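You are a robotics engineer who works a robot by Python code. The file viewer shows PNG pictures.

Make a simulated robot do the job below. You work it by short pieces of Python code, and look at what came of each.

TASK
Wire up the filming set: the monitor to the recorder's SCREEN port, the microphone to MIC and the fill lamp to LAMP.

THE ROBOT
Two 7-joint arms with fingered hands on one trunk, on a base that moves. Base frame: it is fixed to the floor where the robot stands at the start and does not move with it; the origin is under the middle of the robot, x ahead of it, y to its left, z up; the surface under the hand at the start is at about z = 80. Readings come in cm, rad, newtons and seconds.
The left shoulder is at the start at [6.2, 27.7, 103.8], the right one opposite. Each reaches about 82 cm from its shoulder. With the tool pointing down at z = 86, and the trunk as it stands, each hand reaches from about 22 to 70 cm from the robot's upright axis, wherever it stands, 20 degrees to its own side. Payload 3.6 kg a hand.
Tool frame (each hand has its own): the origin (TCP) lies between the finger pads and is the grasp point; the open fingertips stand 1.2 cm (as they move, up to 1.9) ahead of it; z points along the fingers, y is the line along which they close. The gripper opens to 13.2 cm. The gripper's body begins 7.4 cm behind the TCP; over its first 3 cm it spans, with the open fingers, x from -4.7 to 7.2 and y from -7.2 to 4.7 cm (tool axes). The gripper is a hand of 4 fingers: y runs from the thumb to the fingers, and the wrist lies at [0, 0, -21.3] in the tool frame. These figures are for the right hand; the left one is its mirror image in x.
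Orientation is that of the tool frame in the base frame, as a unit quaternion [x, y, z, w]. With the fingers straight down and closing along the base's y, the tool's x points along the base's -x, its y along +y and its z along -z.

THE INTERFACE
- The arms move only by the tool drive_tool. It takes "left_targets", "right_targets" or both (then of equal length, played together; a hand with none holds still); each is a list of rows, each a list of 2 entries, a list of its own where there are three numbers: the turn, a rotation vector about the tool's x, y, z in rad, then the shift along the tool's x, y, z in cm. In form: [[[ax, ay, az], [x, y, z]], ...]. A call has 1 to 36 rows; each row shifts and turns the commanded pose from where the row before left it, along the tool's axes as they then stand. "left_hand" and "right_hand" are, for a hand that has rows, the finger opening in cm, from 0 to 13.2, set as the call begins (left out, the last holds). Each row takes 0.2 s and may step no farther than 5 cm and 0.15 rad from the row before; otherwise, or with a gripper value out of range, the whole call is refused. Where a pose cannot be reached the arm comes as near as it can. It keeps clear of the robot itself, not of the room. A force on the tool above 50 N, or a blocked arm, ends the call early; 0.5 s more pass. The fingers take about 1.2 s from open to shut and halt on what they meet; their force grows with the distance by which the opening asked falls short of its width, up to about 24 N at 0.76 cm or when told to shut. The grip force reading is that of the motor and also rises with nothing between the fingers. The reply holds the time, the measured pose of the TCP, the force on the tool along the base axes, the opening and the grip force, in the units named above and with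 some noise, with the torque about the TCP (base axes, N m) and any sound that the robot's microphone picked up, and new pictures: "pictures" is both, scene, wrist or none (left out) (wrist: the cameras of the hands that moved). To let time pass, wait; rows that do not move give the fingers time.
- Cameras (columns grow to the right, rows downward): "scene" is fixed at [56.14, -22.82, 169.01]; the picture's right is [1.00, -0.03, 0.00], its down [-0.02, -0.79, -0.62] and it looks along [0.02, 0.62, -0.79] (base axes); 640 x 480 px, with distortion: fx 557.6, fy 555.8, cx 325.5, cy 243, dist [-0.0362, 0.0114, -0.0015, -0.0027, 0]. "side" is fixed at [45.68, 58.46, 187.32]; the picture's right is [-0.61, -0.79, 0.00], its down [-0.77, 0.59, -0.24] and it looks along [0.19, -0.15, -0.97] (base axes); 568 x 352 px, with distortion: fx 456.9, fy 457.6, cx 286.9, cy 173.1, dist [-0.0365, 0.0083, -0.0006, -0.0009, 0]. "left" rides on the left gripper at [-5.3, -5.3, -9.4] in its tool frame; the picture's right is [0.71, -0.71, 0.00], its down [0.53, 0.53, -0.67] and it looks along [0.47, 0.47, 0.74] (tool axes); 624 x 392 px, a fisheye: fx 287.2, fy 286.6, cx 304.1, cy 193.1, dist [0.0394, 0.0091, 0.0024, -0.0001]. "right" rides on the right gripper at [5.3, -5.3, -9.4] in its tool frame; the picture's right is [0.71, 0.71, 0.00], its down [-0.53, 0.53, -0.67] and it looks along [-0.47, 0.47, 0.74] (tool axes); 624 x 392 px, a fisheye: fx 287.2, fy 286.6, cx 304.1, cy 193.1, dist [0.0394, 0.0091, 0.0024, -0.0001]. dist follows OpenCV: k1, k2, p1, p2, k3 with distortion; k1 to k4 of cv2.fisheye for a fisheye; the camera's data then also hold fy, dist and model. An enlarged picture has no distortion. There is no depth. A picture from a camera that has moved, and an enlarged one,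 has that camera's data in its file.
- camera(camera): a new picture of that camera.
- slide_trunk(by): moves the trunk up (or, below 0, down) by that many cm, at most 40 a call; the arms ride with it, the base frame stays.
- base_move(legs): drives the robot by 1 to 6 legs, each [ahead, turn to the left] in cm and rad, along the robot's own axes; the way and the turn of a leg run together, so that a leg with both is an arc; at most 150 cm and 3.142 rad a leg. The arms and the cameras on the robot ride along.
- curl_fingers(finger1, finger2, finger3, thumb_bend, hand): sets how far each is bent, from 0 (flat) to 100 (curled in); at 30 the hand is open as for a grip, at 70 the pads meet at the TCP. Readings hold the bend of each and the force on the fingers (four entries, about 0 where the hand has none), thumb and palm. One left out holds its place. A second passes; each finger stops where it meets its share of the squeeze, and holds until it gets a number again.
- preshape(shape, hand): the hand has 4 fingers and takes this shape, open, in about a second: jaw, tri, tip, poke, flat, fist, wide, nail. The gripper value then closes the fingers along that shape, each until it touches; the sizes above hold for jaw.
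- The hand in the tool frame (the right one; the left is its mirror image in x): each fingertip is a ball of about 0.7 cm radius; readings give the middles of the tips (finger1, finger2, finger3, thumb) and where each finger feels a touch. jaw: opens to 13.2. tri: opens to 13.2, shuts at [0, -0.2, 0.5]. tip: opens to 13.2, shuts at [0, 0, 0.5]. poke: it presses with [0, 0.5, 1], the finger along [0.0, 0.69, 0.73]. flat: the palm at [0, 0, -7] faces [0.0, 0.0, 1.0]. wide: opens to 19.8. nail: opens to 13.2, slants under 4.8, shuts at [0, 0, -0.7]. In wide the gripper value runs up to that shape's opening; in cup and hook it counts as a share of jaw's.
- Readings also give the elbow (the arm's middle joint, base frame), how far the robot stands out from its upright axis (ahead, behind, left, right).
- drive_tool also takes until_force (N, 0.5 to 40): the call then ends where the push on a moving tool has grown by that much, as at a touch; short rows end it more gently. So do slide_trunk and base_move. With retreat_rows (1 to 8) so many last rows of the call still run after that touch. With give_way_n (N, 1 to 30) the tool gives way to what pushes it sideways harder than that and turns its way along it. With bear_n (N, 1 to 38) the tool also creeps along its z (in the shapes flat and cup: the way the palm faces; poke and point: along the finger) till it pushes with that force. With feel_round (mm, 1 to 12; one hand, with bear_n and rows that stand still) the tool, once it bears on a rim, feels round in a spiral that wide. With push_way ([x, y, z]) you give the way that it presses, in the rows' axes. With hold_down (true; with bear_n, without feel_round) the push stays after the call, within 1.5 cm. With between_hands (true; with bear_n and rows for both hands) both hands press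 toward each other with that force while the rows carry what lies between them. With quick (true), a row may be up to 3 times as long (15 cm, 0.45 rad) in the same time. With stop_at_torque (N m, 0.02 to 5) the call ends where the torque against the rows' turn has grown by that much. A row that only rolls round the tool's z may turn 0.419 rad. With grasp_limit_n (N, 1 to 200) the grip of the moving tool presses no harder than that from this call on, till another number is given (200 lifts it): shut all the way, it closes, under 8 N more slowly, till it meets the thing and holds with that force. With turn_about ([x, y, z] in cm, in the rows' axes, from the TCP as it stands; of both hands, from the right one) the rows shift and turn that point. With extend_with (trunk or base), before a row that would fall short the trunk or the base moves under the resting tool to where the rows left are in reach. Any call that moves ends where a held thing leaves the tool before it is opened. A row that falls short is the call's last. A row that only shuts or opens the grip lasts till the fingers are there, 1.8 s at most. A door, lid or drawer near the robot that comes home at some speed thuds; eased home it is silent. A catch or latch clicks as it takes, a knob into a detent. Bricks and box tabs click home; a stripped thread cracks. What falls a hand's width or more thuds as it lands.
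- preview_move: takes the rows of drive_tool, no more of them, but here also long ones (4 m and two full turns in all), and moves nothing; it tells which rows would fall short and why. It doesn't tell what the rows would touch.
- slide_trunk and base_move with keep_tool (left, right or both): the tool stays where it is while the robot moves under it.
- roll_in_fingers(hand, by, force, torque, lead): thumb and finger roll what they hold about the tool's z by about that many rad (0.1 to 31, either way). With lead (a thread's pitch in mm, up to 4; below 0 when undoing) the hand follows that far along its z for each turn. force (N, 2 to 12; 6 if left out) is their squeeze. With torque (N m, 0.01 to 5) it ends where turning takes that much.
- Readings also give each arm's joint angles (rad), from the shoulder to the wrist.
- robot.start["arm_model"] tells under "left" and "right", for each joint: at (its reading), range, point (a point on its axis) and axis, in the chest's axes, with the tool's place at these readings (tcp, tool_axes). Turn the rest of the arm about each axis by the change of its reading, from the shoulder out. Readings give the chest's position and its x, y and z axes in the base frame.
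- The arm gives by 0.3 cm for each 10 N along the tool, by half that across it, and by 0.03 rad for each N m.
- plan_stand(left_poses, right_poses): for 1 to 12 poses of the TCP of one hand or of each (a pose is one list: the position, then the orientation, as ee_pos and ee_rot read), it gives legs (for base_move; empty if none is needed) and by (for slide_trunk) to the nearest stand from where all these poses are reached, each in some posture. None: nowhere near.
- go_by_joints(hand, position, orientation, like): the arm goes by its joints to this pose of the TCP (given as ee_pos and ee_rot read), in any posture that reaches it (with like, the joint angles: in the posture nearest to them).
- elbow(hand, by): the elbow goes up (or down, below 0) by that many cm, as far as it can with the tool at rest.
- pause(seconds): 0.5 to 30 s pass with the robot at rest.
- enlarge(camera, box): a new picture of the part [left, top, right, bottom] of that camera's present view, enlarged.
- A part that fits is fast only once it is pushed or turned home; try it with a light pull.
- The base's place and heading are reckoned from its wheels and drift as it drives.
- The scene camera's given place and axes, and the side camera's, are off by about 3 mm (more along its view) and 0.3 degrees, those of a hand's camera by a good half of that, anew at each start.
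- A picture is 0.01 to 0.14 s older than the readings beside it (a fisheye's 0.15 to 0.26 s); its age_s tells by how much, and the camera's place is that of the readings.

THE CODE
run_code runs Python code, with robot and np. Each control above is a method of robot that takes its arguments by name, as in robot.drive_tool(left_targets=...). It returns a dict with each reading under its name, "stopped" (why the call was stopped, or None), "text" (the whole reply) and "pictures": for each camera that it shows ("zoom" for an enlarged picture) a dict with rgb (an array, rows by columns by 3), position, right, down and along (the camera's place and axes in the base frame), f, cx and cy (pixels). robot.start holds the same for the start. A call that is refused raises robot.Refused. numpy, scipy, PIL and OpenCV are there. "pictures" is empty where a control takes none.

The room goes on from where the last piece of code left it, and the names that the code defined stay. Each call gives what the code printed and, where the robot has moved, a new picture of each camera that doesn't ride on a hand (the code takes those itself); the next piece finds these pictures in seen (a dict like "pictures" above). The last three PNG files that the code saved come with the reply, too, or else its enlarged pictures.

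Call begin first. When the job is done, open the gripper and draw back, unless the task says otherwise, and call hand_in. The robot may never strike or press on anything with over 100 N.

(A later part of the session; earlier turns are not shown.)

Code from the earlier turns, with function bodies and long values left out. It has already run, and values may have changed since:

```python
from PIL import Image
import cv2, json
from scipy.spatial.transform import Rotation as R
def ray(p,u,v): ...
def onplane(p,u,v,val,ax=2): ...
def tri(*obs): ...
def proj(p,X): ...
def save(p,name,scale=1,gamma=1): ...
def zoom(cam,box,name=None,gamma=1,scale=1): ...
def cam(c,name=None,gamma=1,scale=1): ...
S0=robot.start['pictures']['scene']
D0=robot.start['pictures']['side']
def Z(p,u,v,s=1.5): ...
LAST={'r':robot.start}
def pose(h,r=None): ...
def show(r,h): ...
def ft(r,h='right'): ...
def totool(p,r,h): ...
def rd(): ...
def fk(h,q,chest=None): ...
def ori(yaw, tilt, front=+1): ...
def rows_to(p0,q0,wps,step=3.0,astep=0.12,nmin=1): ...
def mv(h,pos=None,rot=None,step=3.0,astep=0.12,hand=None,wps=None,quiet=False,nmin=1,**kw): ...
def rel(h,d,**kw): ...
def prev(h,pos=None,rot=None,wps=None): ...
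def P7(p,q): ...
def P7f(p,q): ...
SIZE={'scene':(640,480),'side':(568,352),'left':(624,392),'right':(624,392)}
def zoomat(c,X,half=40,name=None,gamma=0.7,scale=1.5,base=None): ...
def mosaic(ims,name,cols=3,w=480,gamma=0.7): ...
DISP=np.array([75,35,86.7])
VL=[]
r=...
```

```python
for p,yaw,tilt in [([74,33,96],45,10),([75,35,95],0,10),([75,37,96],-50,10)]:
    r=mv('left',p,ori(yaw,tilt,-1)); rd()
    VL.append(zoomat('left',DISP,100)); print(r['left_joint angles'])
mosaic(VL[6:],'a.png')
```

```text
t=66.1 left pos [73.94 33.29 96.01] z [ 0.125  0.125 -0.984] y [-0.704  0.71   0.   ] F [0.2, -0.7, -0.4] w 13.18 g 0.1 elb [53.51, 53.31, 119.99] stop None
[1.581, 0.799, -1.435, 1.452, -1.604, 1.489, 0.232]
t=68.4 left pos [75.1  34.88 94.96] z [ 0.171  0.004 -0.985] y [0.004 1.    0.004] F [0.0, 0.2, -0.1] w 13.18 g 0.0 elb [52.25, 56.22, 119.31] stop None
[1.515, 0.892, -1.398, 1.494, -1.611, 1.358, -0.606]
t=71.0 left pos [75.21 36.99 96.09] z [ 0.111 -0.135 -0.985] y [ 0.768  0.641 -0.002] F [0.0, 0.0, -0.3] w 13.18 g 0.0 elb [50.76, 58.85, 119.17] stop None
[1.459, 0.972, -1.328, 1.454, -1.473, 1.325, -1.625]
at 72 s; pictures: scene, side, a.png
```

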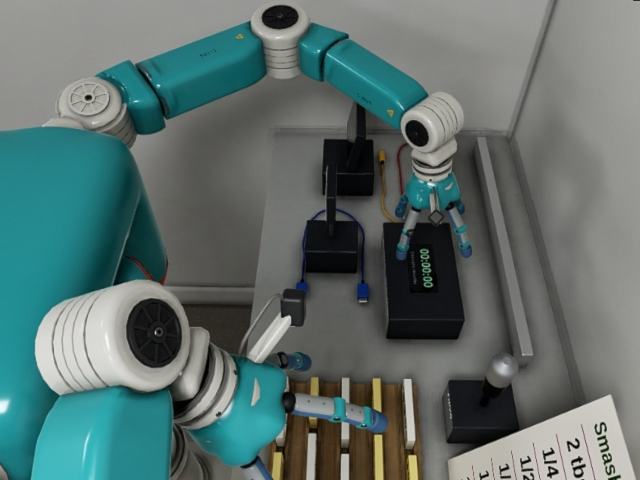

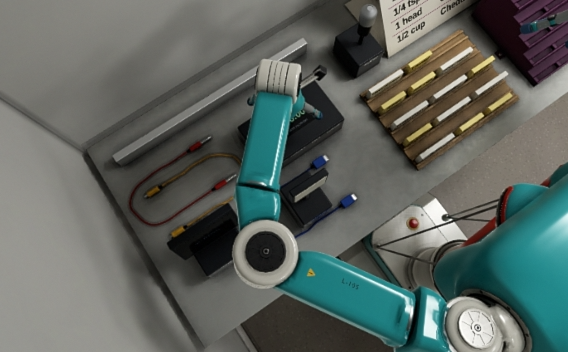

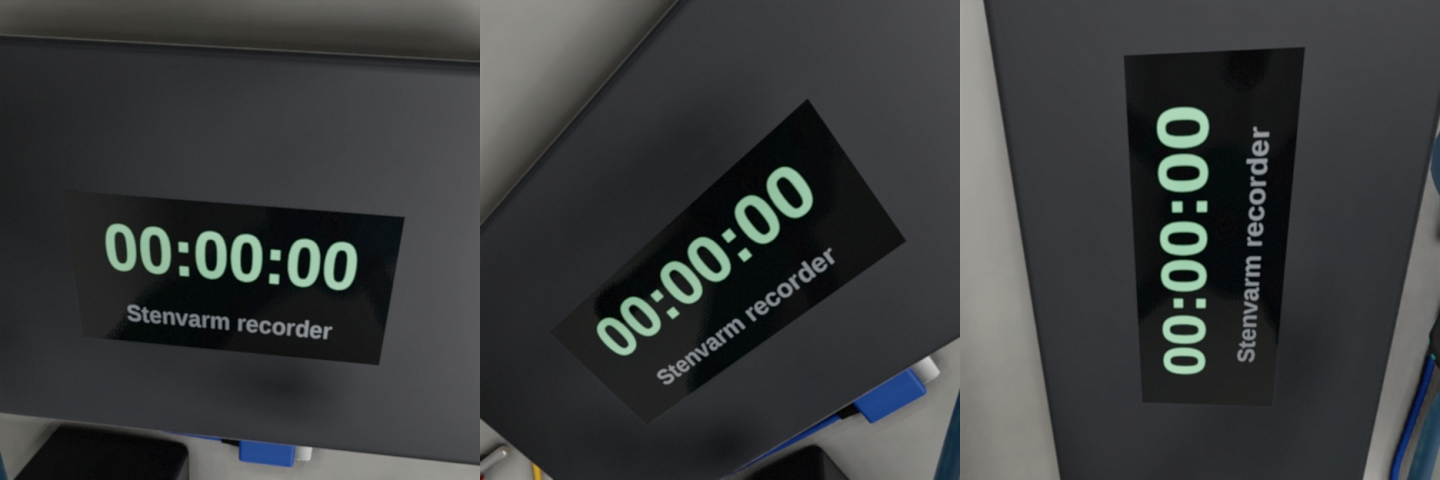

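```python
from scipy.optimize import least_squares
CORR={'left':np.zeros(6),'right':np.zeros(6)}
def fix(p,c=None):
    # apply the mount correction (rotvec, shift; tool frame) to a hand picture
    if 'pose' not in p: return p
    c=CORR[p['cam']] if c is None else c
    P,Q=p['pose']; dR=Q*R.from_rotvec(c[:3])*Q.inv(); q=dict(p)
    q['position']=np.array(p['position'])+Q.apply(c[3:])
    for k in('right','down','along'): q[k]=dR.apply(p[k])
    q.pop('pose'); q['pose0']=(P,Q)
    return q
obsL=[[(116,322),(302,142),(375,249),(180,413)],[(567,314),(781,104),(860,222),(643,406)],[(1144,371),(1159,58),(1296,65),(1259,384)],
[(310,864),(126,642),(212,537),(401,785)],[(572,568),(856,585),(837,737),(576,711)],[None,(1343,649),(1250,769),(1009,548)],
[(63,190),(405,217),(378,365),(84,336)],[(550,332),(808,99),(906,240),(648,424)],[(1143,402),(1124,56),(1305,47),(1273,405)]]
def mo(uv,w=480,W=624): return ((np.array(uv,float)%w)+0.5)*W/w-0.5
def calib(V,obs,X0,free=True):
    def res(x):
        X=x[6:].reshape(-1,3);o=[]
        for p,ob in zip(V,obs):
            q=fix(p,x[:6] if free else np.zeros(6)); pr=proj(q,X)
            for k,uv in enumerate(ob):
                if uv is not None: o+=list((pr[k]-mo(uv))/q['f']*np.linalg.norm(X[k]-q['position'])/0.05)
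        return np.r_[o,x[:3]/0.003,x[3:6]/0.2]
    s=least_squares(res,np.r_[np.zeros(6),np.ravel(X0)]);rr=res(s.x)[:-6]*0.05
    print('rms cm',rr.std(),'corr',s.x[:6]);print(s.x[6:].reshape(-1,3)); return s.x,rr
X0=[[78,40,86.7],[78,30,86.7],[72,30,86.7],[72,40,86.7]]
calib(VL,obsL,X0,False);x,rr=calib(VL,obsL,X0);print(rr.reshape(-1,2).T)
CORR['left']=x[:6];DC=x[6:].reshape(-1,3)
print(np.degrees(np.arctan2(*(DC[0]-DC[1]+DC[3]-DC[2])[:2])),DC.mean(0))
```

```text
rms cm 0.0973803372488847 corr [0. 0. 0. 0. 0. 0.]
[[77.12  41.016 86.765]
 [76.662 30.01  86.772]
 [71.688 30.234 86.792]
 [72.17  41.242 86.753]]
rms cm 0.071951658237655 corr [ 0.007 -0.002 -0.01   0.114  0.319  0.319]
[[77.041 40.953 86.645]
 [76.675 30.075 86.673]
 [71.749 30.26  86.639]
 [72.143 41.157 86.588]]
[[ 0.075  0.06   0.087  0.11   0.003  0.007 -0.013 -0.025 -0.083 -0.126 -0.159 -0.132  0.091  0.089  0.11   0.086  0.03  -0.056 -0.003  0.002 -0.039 -0.062
  -0.01  -0.021 -0.027 -0.003 -0.063  0.002  0.016  0.003 -0.083  0.046  0.037  0.046  0.004]
 [ 0.017  0.011  0.013  0.017 -0.022 -0.035 -0.033 -0.041 -0.11  -0.072 -0.087 -0.074  0.014  0.054  0.016  0.021 -0.04  -0.074 -0.101 -0.048  0.146  0.124
   0.19  -0.054 -0.089 -0.095 -0.104  0.101  0.078  0.115  0.08   0.047 -0.017  0.01   0.055]]
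1.999058192093341 [74.402 35.611 86.636]
at 72 s; pictures: none, as the robot has not moved
```

```python
def ortho(p,cx,cy,half,z,res=None,N=720,gamma=0.6,grid=None,name=None,hy=None):
    # top-down view on plane z: +x to the right, +y up
    q=fix(p); hy=hy or half; res=2*half/N; NY=int(round(2*hy/res))
    xs=cx-half+(np.arange(N)+0.5)*res; ys=cy+hy-(np.arange(NY)+0.5)*res
    XX,YY=np.meshgrid(xs,ys); P=np.stack([XX.ravel(),YY.ravel(),np.full(XX.size,z)],1)
    uv=proj(q,P).astype(np.float32)
    back=(P-q['position'])@np.array(q['along'])<=0; uv[back]=-10
    im=cv2.remap(p['rgb'],uv[:,0].reshape(NY,N),uv[:,1].reshape(NY,N),cv2.INTER_CUBIC)
    im=np.ascontiguousarray((255*(im/255.)**gamma).astype(np.uint8))
    g=grid or (1 if half<=7 else 2 if half<=14 else 5)
    ov=im.copy()
    for x in np.arange(np.ceil((cx-half)/g)*g,cx+half,g):
        u=int(round((x-cx+half)/res-0.5)); cv2.line(ov,(u,0),(u,NY),(0,255,255),1); cv2.putText(im,f'{x:g}',(u+2,12),0,0.42,(255,255,0),1,cv2.LINE_AA);cv2.putText(ov,f'{x:g}',(u+2,12),0,0.42,(255,255,0),1,cv2.LINE_AA)
    for y in np.arange(np.ceil((cy-hy)/g)*g,cy+hy,g):
        v=int(round((cy+hy-y)/res-0.5)); cv2.line(ov,(0,v),(N,v),(0,255,255),1); cv2.putText(im,f'{y:g}',(2,v-2),0,0.42,(255,255,0),1,cv2.LINE_AA);cv2.putText(ov,f'{y:g}',(2,v-2),0,0.42,(255,255,0),1,cv2.LINE_AA)
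    im=cv2.addWeighted(ov,0.3,im,0.7,0)
    if name: Image.fromarray(im).save(name)
    return im
def hcat(ims,name):
    H=max(i.shape[0] for i in ims)
    Image.fromarray(np.concatenate([np.pad(i,((0,H-i.shape[0]),(0,4),(0,0))) for i in ims],1)).save(name)
def hcam(h,name=None,gamma=0.7):
    p=dict(cam(h,name,gamma,1.5));p['cam']=h;p['pose']=pose(h);return p
r=mv('left',wps=[([75,37,110],None),([60,42,110],ori(0,10,-1))]);rd()
A1=zoomat('left',[58,44,92],90,'a.png');A1f=hcam('left')
r=mv('left',[52,40,110],ori(-60,10,-1));rd();print(r['left_joint angles'])
A2=zoomat('left',[58,44,92],90,'b.png');A2f=hcam('left')
hcat([ortho(A1f,60,45,18,80.6),ortho(A2f,60,45,18,80.6)],'c.png')
```

```text
t=74.7 left pos [ 59.98  42.15 109.98] z [ 0.179 -0.006 -0.984] y [ 0.005  1.    -0.006] F [-0.9, -0.1, -0.2] w 13.18 g 0.0 elb [41.17, 66.75, 127.28] stop None
t=77.3 left pos [ 51.81  39.8  110.11] z [ 0.089 -0.157 -0.984] y [ 0.865  0.502 -0.002] F [0.9, -0.5, 0.7] w 13.18 g 0.0 elb [37.82, 69.11, 126.71] stop None
[1.642, 1.546, -1.077, 2.307, -1.091, 1.497, -1.393]
at 78 s; pictures: scene, side, a.png, b.png, c.png
```

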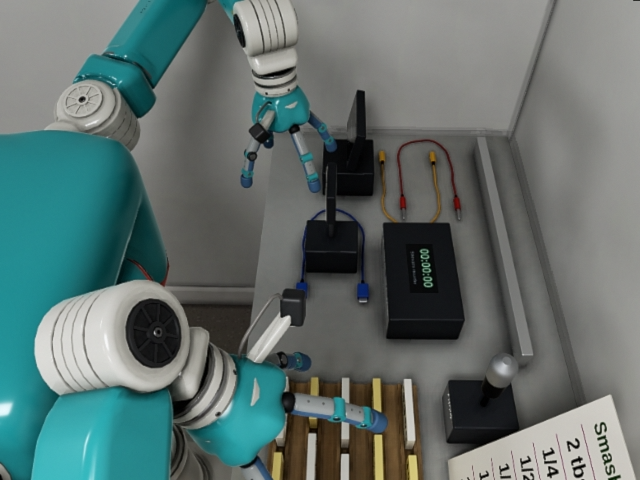

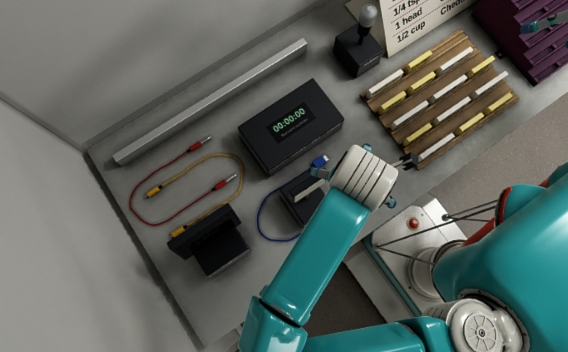

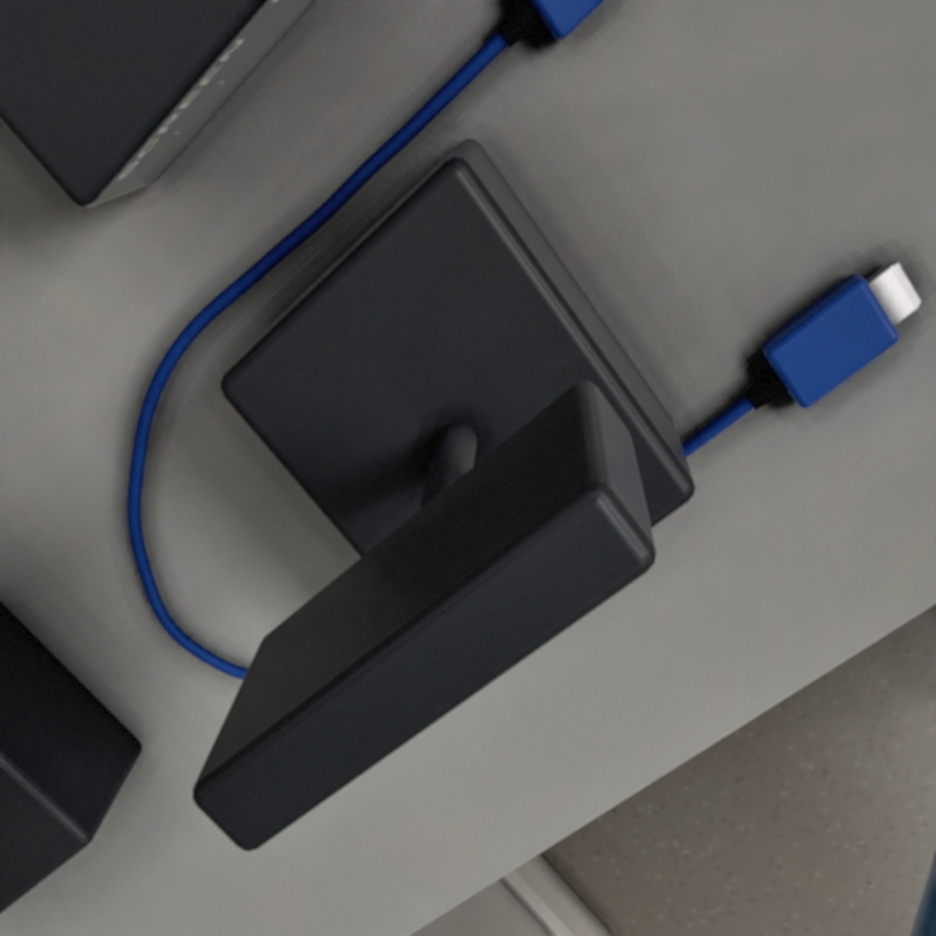

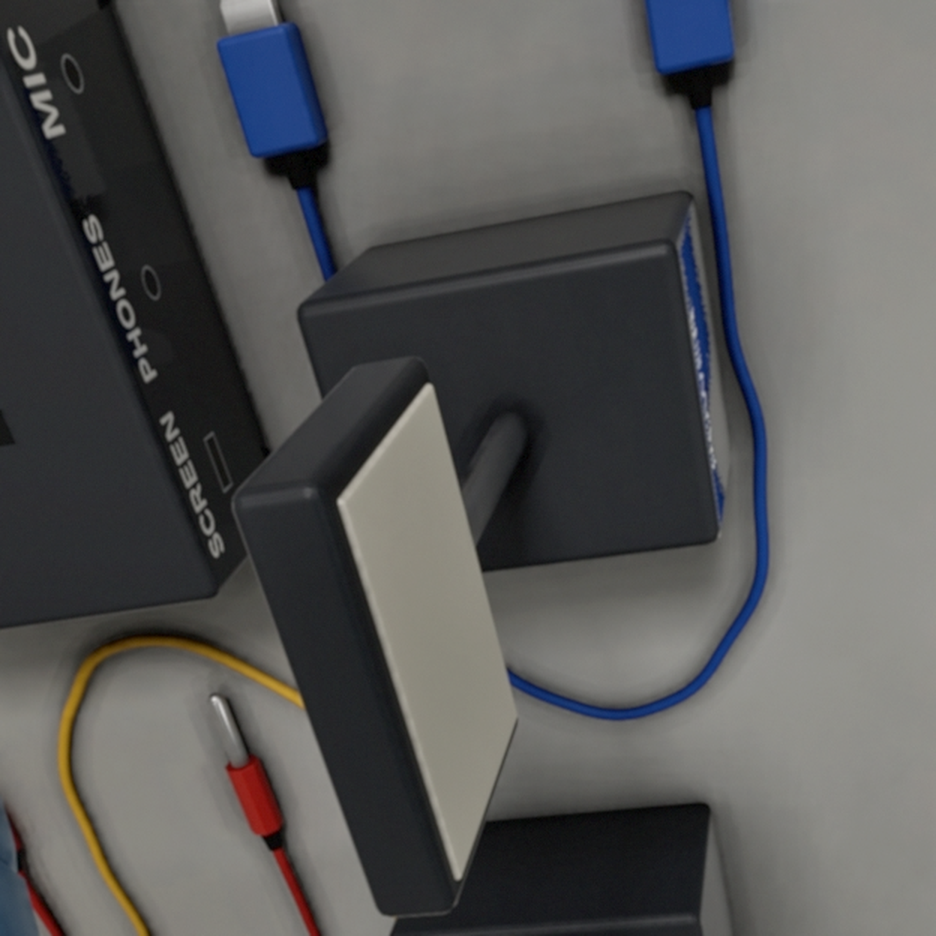

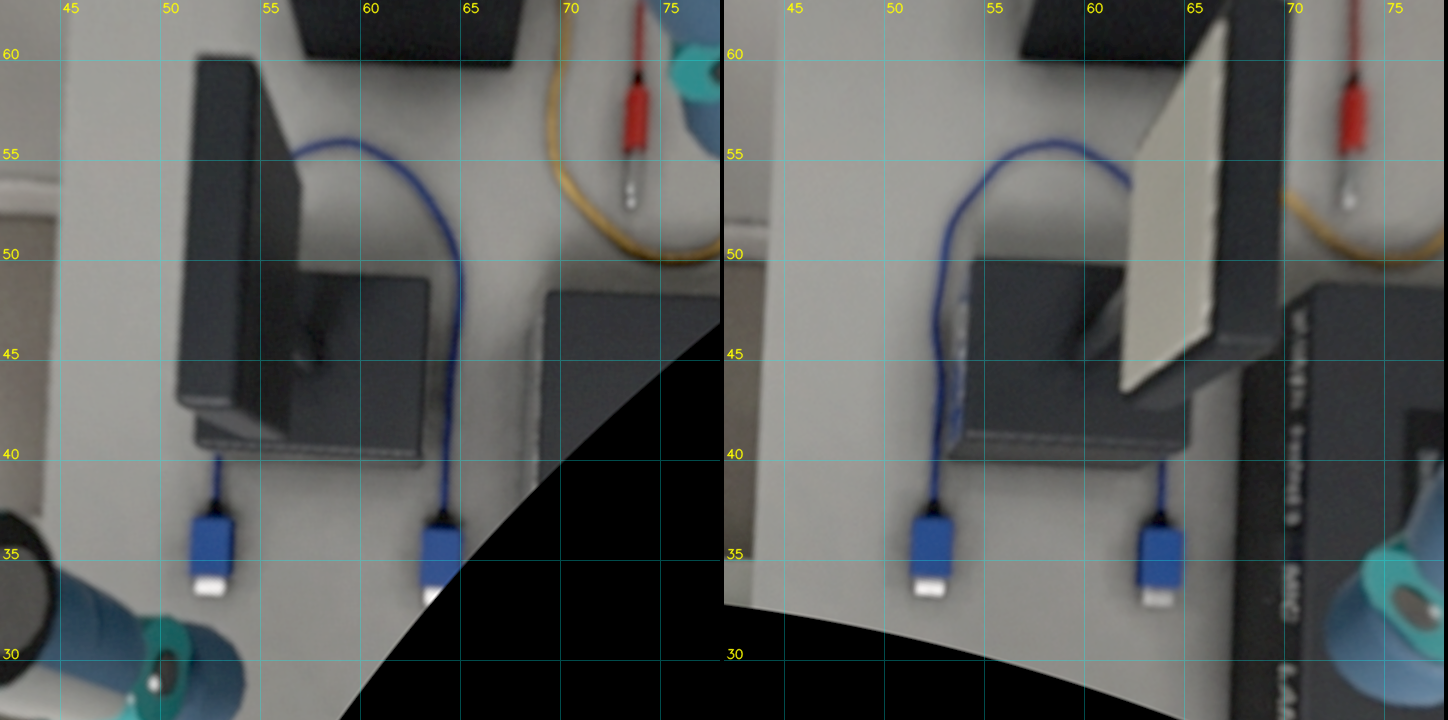

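```python
a1,a2=fix(A1),fix(A2)
print('head top near back',tri(Z(a1,596,488),Z(a2,233,500)))
print('head top near front',tri(Z(a1,655,562),Z(a2,322,490)))
print('head top far back',tri(Z(a1,194,796),Z(a2,383,914)))
print('head top far front',tri(Z(a1,248,851),Z(a2,457,910)))
print('base near back top',tri(Z(a1,458,158),Z(a2,299,314)),'near front',tri(Z(a1,693,491),Z(a2,672,243)))
print('base far back',onplane(*Z(a1,221,385),86.6),'far front',onplane(*Z(a2,717,540),86.6))
print('base bottom near back',tri(Z(a1,470,140),Z(a2,372,246)))
print('rec top far front',tri(Z(a1,82,204),Z(a2,215,595)))
print('blue left top corners',[onplane(*Z(a1,u,v),81.0) for u,v in[(763,349),(862,275),(898,336),(806,407)]],tri(Z(a1,763,349),Z(a2,733,62)),tri(Z(a1,806,407),Z(a2,660,73)))
print('metal',[onplane(*Z(a1,u,v),80.7) for u,v in[(870,284),(897,263),(921,302),(895,323)]])
for n,(u,v) in dict(MIC=(72,74),PH=(151,283),S1=(204,437),S2=(214,432),S3=(232,486),S4=(222,491)).items():
    X=onplane(*Z(a2,u,v),68,0); X=onplane(*Z(a2,u,v),68.1+(X[1]-35.8)*0.035,0);print(n,X)
```

```text
head top near back (array([ 58.859,  39.745, 101.295]), [0.04, 0.04])
head top near front (array([ 57.44 ,  39.829, 101.255]), [0.01, 0.01])
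head top far back (array([ 59.269,  47.912, 101.243]), [0.01, 0.01])
head top far front (array([ 57.881,  48.082, 101.133]), [0.01, 0.01])
base near back top (array([62.955, 39.783, 86.172]), [0.1, 0.1]) near front (array([53.294, 40.266, 85.981]), [0.03, 0.03])
base far back [63.386 47.188 86.6  ] far front [53.602 47.75  86.6  ]
base bottom near back (array([62.966, 39.732, 78.797]), [0.01, 0.01])
rec top far front (array([68.476, 46.885, 85.977]), [0.05, 0.05])
blue left top corners [array([53.695, 37.031, 81.   ]), array([53.492, 34.121, 81.   ]), array([51.552, 34.242, 81.   ]), array([51.624, 37.033, 81.   ])] (array([51.873, 37.397, 74.221]), [0.4, 0.4]) (array([52.874, 36.908, 84.988]), [0.14, 0.14])
metal [array([53.084, 34.065, 80.7  ]), array([53.051, 33.29 , 80.7  ]), array([51.797, 33.337, 80.7  ]), array([51.8  , 34.104, 80.7  ])]
MIC [68.02  33.502 82.823]
PH [68.202 38.771 82.783]
S1 [68.351 43.14  83.071]
S2 [68.354 43.236 82.344]
S3 [68.411 44.902 82.478]
S4 [68.406 44.777 83.216]
at 78 s; pictures: none, as the robot has not moved
```

```python
LAMP0=np.array([58.3,43.8]);
r=mv('left',[58.36,43.9,106],ori(-2.9,0,-1))
r=mv('left',[58.36,43.9,98.8],None,step=1.5,until_force=6)
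r=mv('left',[58.36,43.9,98.8],ori(-2.9,0,-1));rd();F0=np.array(LAST['r']['left_contact_force']);print(F0)
hcam('left','a.png')
```

```text
t=80.1 left pos [ 58.58  43.98 105.78] z [ 0.     0.008 -1.   ] y [0.054 0.999 0.008] F [-0.2, -0.8, -1.1] w 13.18 g 0.1 elb [41.47, 67.39, 125.86] stop None
t=83.3 left pos [58.18 43.81 98.59] z [-0.002  0.008 -1.   ] y [0.054 0.999 0.008] F [0.0, 0.3, -0.8] w 13.18 g 0.0 elb [41.74, 67.62, 123.35] stop None
t=83.7 left pos [58.34 43.97 98.95] z [-0.004 -0.004 -1.   ] y [ 0.052  0.999 -0.004] F [-0.9, -0.3, 0.1] w 13.18 g 0.1 elb [41.82, 67.26, 123.26] stop None
[ 0.  -0.8  0.2]
at 84 s; pictures: scene, side, a.png
```

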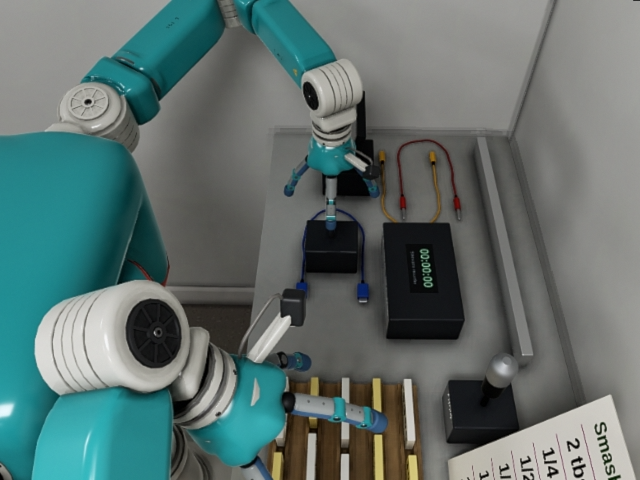

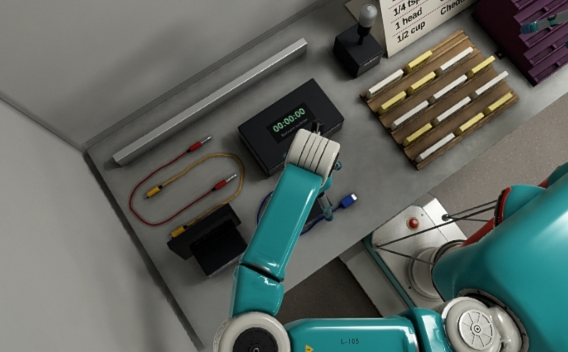

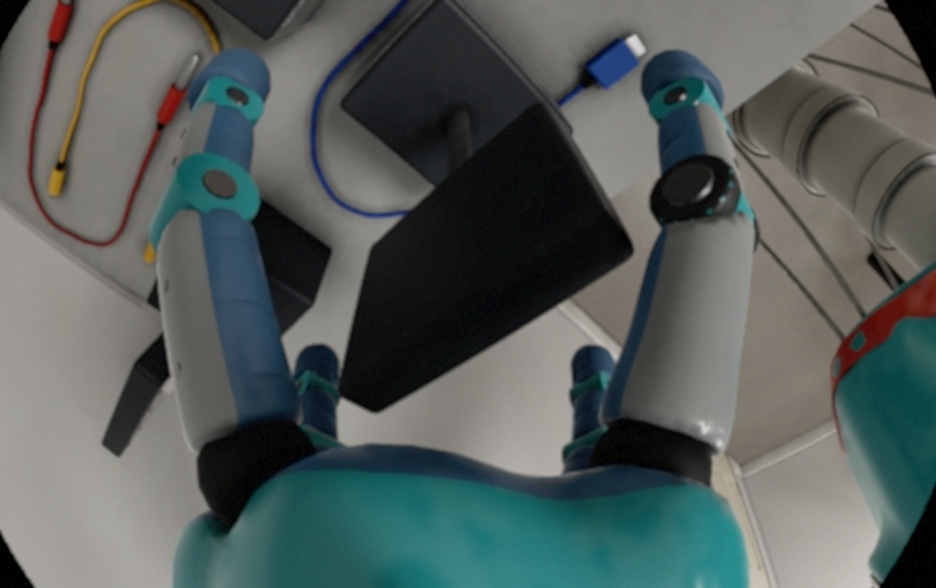

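```python
ZR=[[0,0,0],[0,0,0]]
def hold(h,n=3,hand=None,**kw):
    a={h+'_targets':[ZR]*n}
    if hand is not None: a[h+'_hand']=hand
    r=robot.drive_tool(**a,**kw);LAST['r']=r;return r
r=hold('left',8,hand=0);show(r,'left');ft(r,'left')
r=rel('left',[0,0,1.2],step=0.3,until_force=25);r=rd();show(r,'left');ft(r,'left');print(r['left_ft_torque'])
zoomat('scene',[58,44,88],70,'a.png')
```

```text
t=88.3 left pos [58.35 43.96 98.96] z [-0.004 -0.004 -1.   ] y [ 0.052  0.999 -0.004] F [0.8, 0.4, 0.1] w 6.24 g 0.1 elb [41.87, 67.83, 123.15] stop None
jaw [[-1.64, 0.0, 0.7], [-0.1, 4.74, 0.58], [1.6, 0.03, 0.56], [-0.04, -5.07, 0.61]] [64.0, 46.0, 64.0, 44.0] 6.24 [0.0, 0.2, 0.1, 0.0, 0.0, 0.0] 0.1
t=89.7 left pos [ 58.61  43.93 100.25] z [ 0.002 -0.002 -1.   ] y [ 0.054  0.999 -0.002] F [3.0, 2.2, 0.2] w 5.56 g 24.0 elb [41.7, 67.66, 123.86] stop None
t=90.2 left pos [ 58.6   43.93 100.28] z [-0.    -0.002 -1.   ] y [ 0.054  0.999 -0.002] F [1.9, 0.7, -0.2] w 5.56 g 24.3 elb [41.7, 67.66, 123.86] stop None
jaw [[-1.2, -0.02, 0.5], [-0.03, 4.43, 0.52], [1.22, 0.03, 0.56], [0.07, -4.7, 0.48]] [67.0, 47.0, 67.0, 45.0] 5.56 [24.4, 23.8, 22.1, 0.0, 22.1, 0.1] 24.3
[0.06, 0.03, -0.02]
at 90 s; pictures: scene, side, a.png
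```

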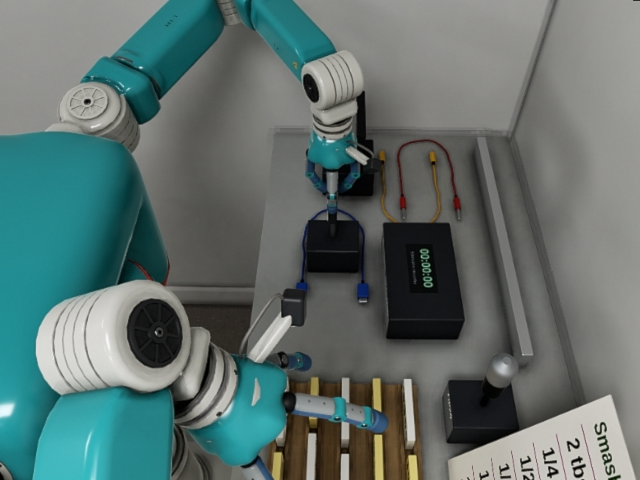

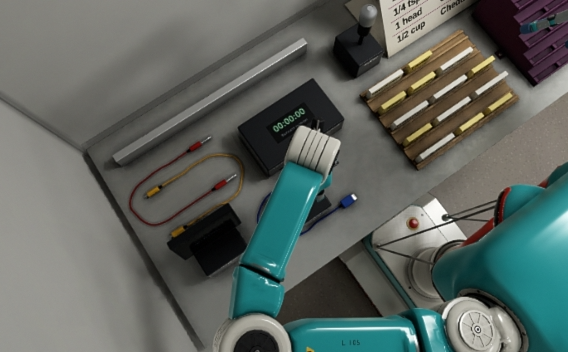

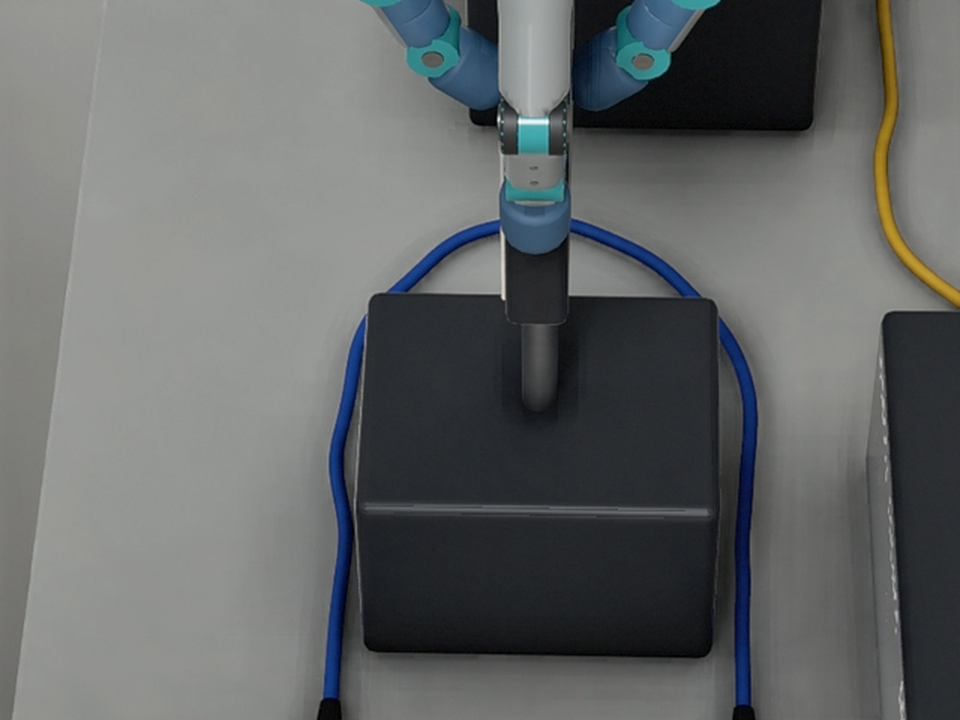

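```python
r=rel('left',[0,0,1.5],step=0.3,until_force=25);r=rd();show(r,'left');ft(r,'left');print(r['left_ft_torque'])
zoomat('scene',[58,44,88],70,'a.png')
```

```text
t=91.8 left pos [ 58.33  44.06 101.87] z [-0.004 -0.002 -1.   ] y [ 0.054  0.999 -0.002] F [-0.4, -0.9, -16.6] w 5.6 g 23.7 elb [41.37, 67.44, 124.19] stop None
t=92.3 left pos [ 58.45  44.05 101.69] z [-0.004 -0.002 -1.   ] y [ 0.054  0.999 -0.002] F [-0.4, 0.3, -17.1] w 5.6 g 24.1 elb [41.37, 67.44, 124.19] stop None
jaw [[-1.2, -0.02, 0.5], [-0.03, 4.43, 0.52], [1.22, 0.03, 0.56], [0.03, -4.8, 0.45]] [67.0, 47.0, 67.0, 45.0] 5.6 [22.8, 22.8, 21.8, 0.0, 22.0, 0.0] 24.1
[0.05, 0.04, 0.01]
at 92 s; pictures: scene, side, a.png
```

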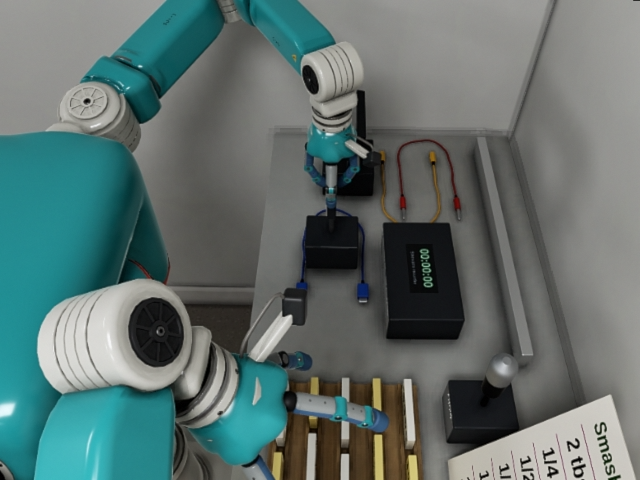

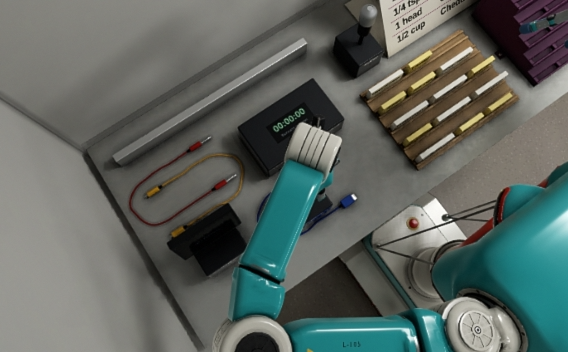

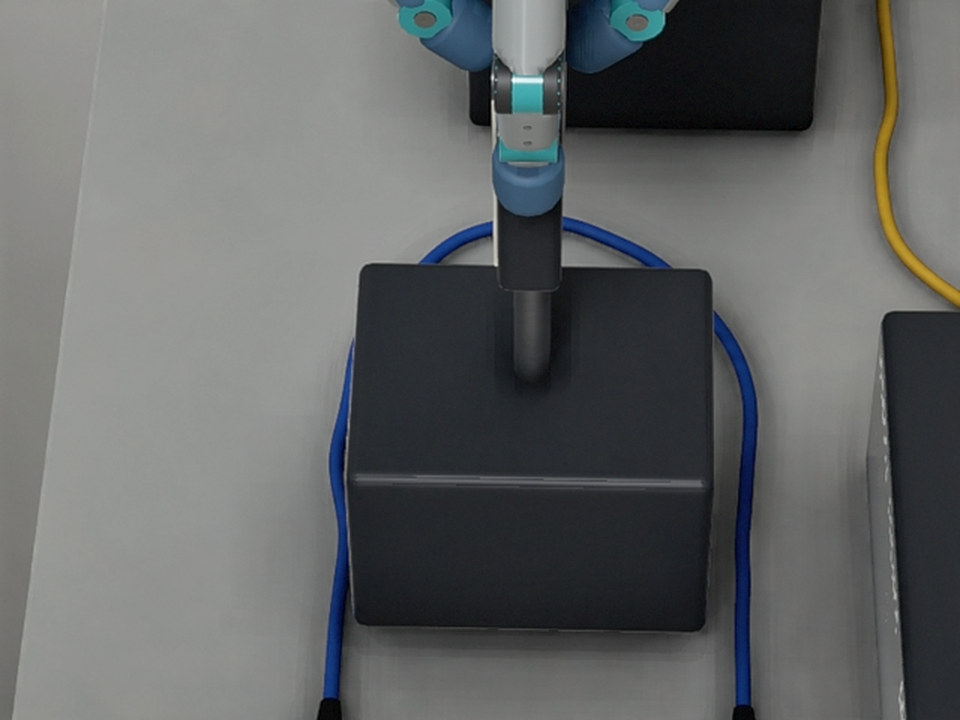

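```python
r=rel('left',[0,0,2],step=0.7)
r=mv('left',[50.6,23.9,103.6],None,step=1.3);print(r['left_joint angles'])
r=rd();show(r,'left')
zoomat('scene',[52,24,84],70,'a.png'); hcam('left','b.png')
```

```text
t=94.0 left pos [ 58.25  44.2  103.8 ] z [-0.004 -0.002 -1.   ] y [ 0.054  0.999 -0.002] F [-0.2, 0.3, -16.3] w 5.6 g 24.4 elb [41.38, 67.69, 125.37] stop None
t=97.9 left pos [ 50.85  23.53 103.37] z [-0.004 -0.002 -1.   ] y [ 0.054  0.999 -0.002] F [0.4, 0.5, -17.0] w 5.6 g 24.0 elb [51.69, 52.53, 126.88] stop None
[1.813, 0.845, -1.318, 2.142, -1.241, 1.47, 0.086]
t=98.4 left pos [ 50.84  23.56 103.37] z [-0.004 -0.002 -1.   ] y [ 0.054  0.999 -0.002] F [-0.3, 0.3, -16.4] w 5.6 g 24.4 elb [51.69, 52.53, 126.88] stop None
at 98 s; pictures: scene, side, a.png, b.png
```

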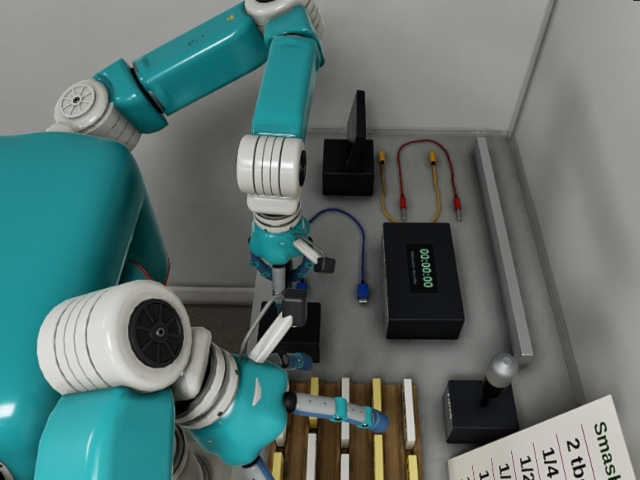

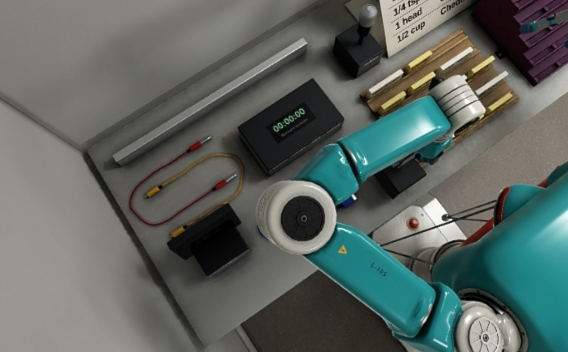

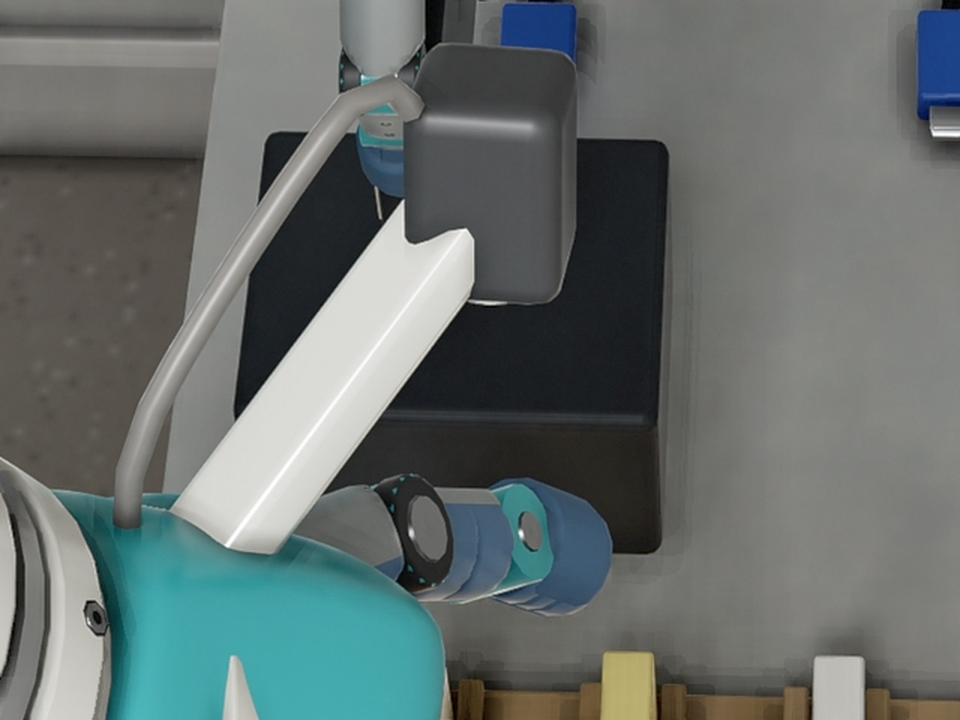

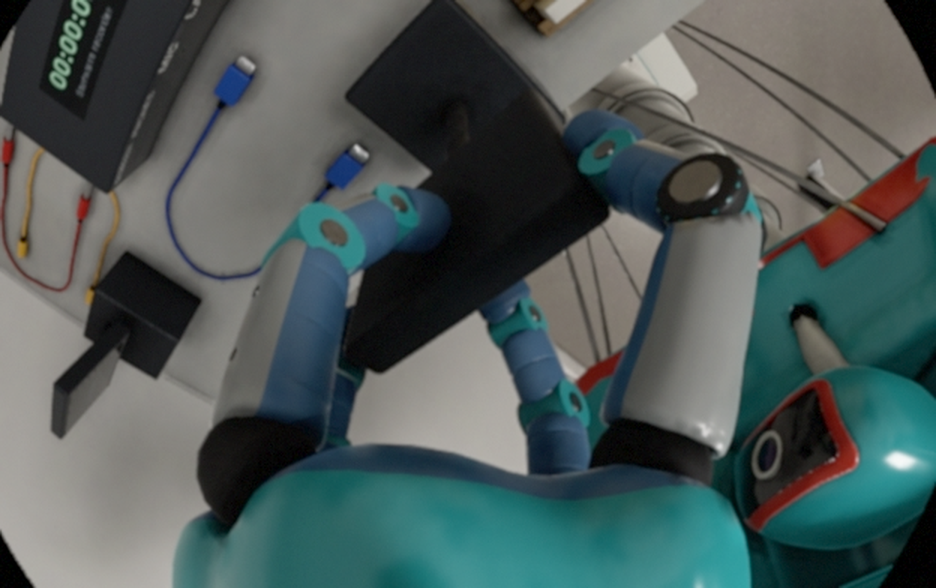

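```python
r=rel('left',[0,0,-2.2],step=0.6)
r=rel('left',[0,0,-2],step=0.15,until_force=13);r=rd();show(r,'left')
```

```text
t=99.7 left pos [ 50.88  23.47 101.3 ] z [-0.006 -0.002 -1.   ] y [ 0.054  0.999 -0.002] F [-0.3, -1.2, -16.6] w 5.6 g 24.3 elb [52.38, 52.32, 125.74] stop None
t=102.5 left pos [ 51.    23.51 100.49] z [-0.004 -0.002 -1.   ] y [ 0.054  0.999 -0.002] F [-1.3, -0.2, -10.9] w 5.6 g 24.1 elb [52.57, 52.07, 125.4] stop stopped in row 12 (left hand): the force on the tool changed by as much as was asked; the commanded pose now lies on the row's line, as far along as the tool got
t=103.0 left pos [ 51.01  23.51 100.5 ] z [-0.004 -0.002 -1.   ] y [ 0.054  0.999 -0.002] F [-1.7, -0.8, -12.5] w 5.6 g 24.3 elb [52.57, 52.07, 125.4] stop None
at 103 s; pictures: scene, side
```

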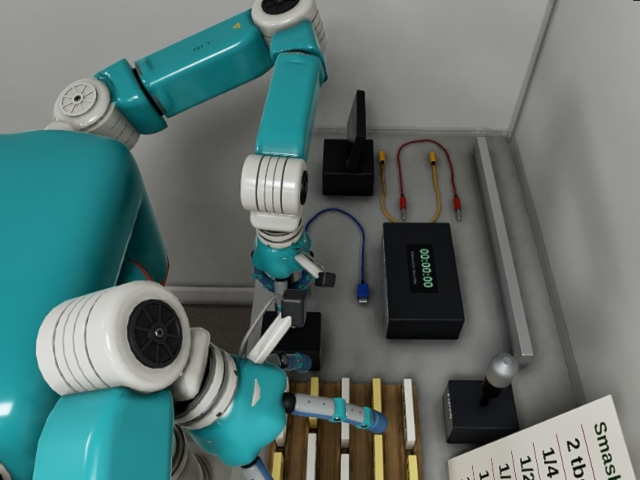

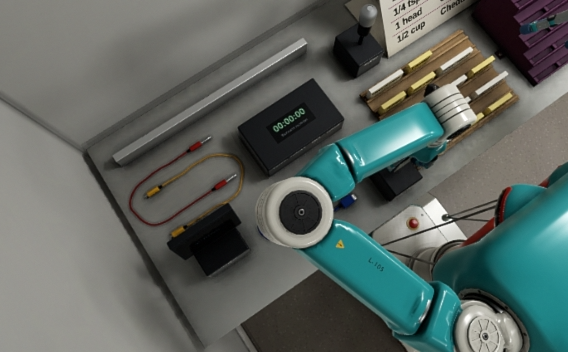

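```python
for i in range(6):
    if LAST['r']['left_contact_force'][2]>-3: break
    r=rel('left',[0,0,-0.12],quiet=True);r=rd();show(r,'left')
r=hold('left',8,hand=13.2);show(r,'left');ft(r,'left')
r=rel('left',[0,0,7],step=1.5)
r=mv('left',[58,38,108],ori(-60,12,-1));rd();print(r['left_joint angles'])
B1=zoomat('left',[62,38,81],90,'a.png');B1f=hcam('left')
```

```text
t=104.0 left pos [ 50.99  23.51 100.49] z [-0.004 -0.002 -1.   ] y [ 0.054  0.999 -0.002] F [-1.5, -0.3, -10.6] w 5.6 g 24.3 elb [52.57, 52.07, 125.4] stop None
t=104.9 left pos [ 50.84  23.54 100.42] z [-0.004 -0.002 -1.   ] y [ 0.054  0.999 -0.002] F [-1.4, -0.7, -8.5] w 5.6 g 23.9 elb [52.57, 52.07, 125.4] stop None
t=106.0 left pos [ 50.82  23.53 100.41] z [-0.004 -0.002 -1.   ] y [ 0.054  0.999 -0.002] F [-2.9, 3.2, -4.6] w 5.55 g 23.9 elb [52.63, 52.28, 125.23] stop None
t=106.8 left pos [ 50.81  23.52 100.39] z [-0.002 -0.002 -1.   ] y [ 0.054  0.999 -0.002] F [-4.1, 2.6, -2.7] w 5.55 g 24.3 elb [52.65, 52.14, 125.13] stop None
t=111.5 left pos [ 50.94  23.7  100.23] z [-0.004 -0.002 -1.   ] y [ 0.054  0.999 -0.002] F [-0.3, 0.2, -0.5] w 13.18 g 0.0 elb [52.67, 52.46, 125.4] stop None
jaw [[-7.26, -0.03, 0.55], [0.07, 7.16, 0.42], [7.31, -0.01, 0.56], [0.03, -7.27, 0.54]] [30.0, 30.0, 30.0, 30.0] 13.18 [0.1, 0.0, 0.0, 0.1, 0.0, 0.0] 0.0
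t=112.9 left pos [ 50.88  23.76 106.93] z [-0.004 -0.002 -1.   ] y [ 0.054  0.999 -0.002] F [-0.1, -0.2, -0.1] w 13.18 g 0.1 elb [51.14, 52.47, 128.28] stop None
t=115.2 left pos [ 57.9   38.17 107.96] z [ 0.106 -0.187 -0.977] y [ 0.862  0.508 -0.003] F [-0.5, -0.1, -0.4] w 13.18 g 0.1 elb [41.81, 67.24, 124.09] stop None
[1.524, 1.389, -1.049, 2.142, -1.234, 1.487, -1.433]
at 116 s; pictures: scene, side, a.png
```

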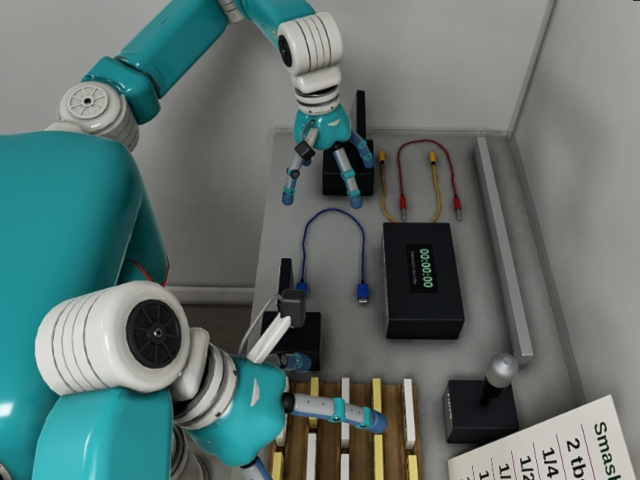

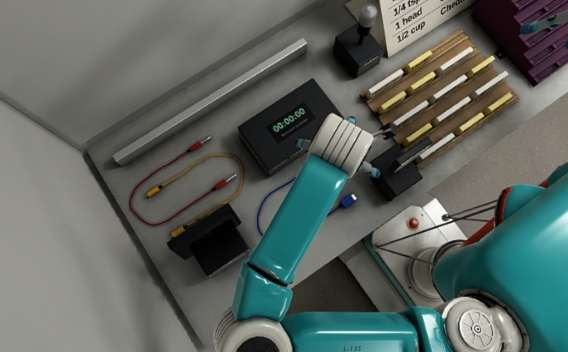

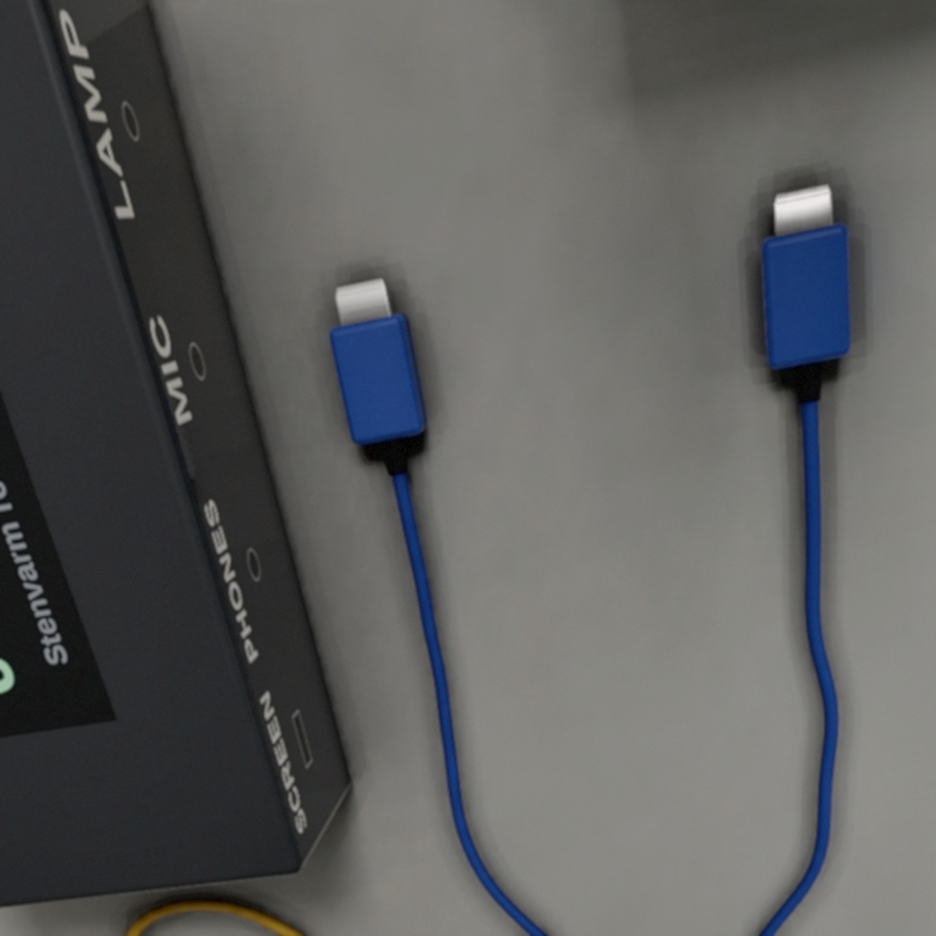

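```python
r=mv('left',wps=[([57,45,104],ori(-115,0,-1)),([57,45,88],None)]);rd();print(r['left_joint angles'])
C1=zoomat('left',[68.3,44,83],35,'a.png',0.5);C1w=zoomat('left',[68.2,36,83],110,'b.png',0.55)
r=mv('left',[58,38,87],ori(-125,0,-1));rd();print(r['left_joint angles'])
C2=zoomat('left',[68.3,44,83],35,None,0.5);C2w=zoomat('left',[68.2,36,83],110,'c.png',0.55)
C2l=zoomat('left',[67.9,28.3,83],35);C2m=zoomat('left',[68.1,33.5,83],35)
```

```text
t=119.1 left pos [57.01 44.67 87.96] z [ 0.004  0.    -1.   ] y [ 0.906 -0.424  0.004] F [-1.0, 0.3, -0.5] w 13.18 g 0.1 elb [41.74, 68.75, 115.54] stop None
[1.11, 1.332, -1.232, 2.155, -1.686, 1.363, -2.461]
t=120.6 left pos [58.1  38.03 87.02] z [ 0.001 -0.002 -1.   ] y [ 0.821 -0.571  0.002] F [0.4, 0.7, -0.5] w 13.18 g 0.1 elb [46.83, 64.18, 113.78] stop None
[1.208, 1.121, -1.288, 2.094, -1.707, 1.408, -2.477]
at 121 s; pictures: scene, side, a.png, b.png, c.png
```

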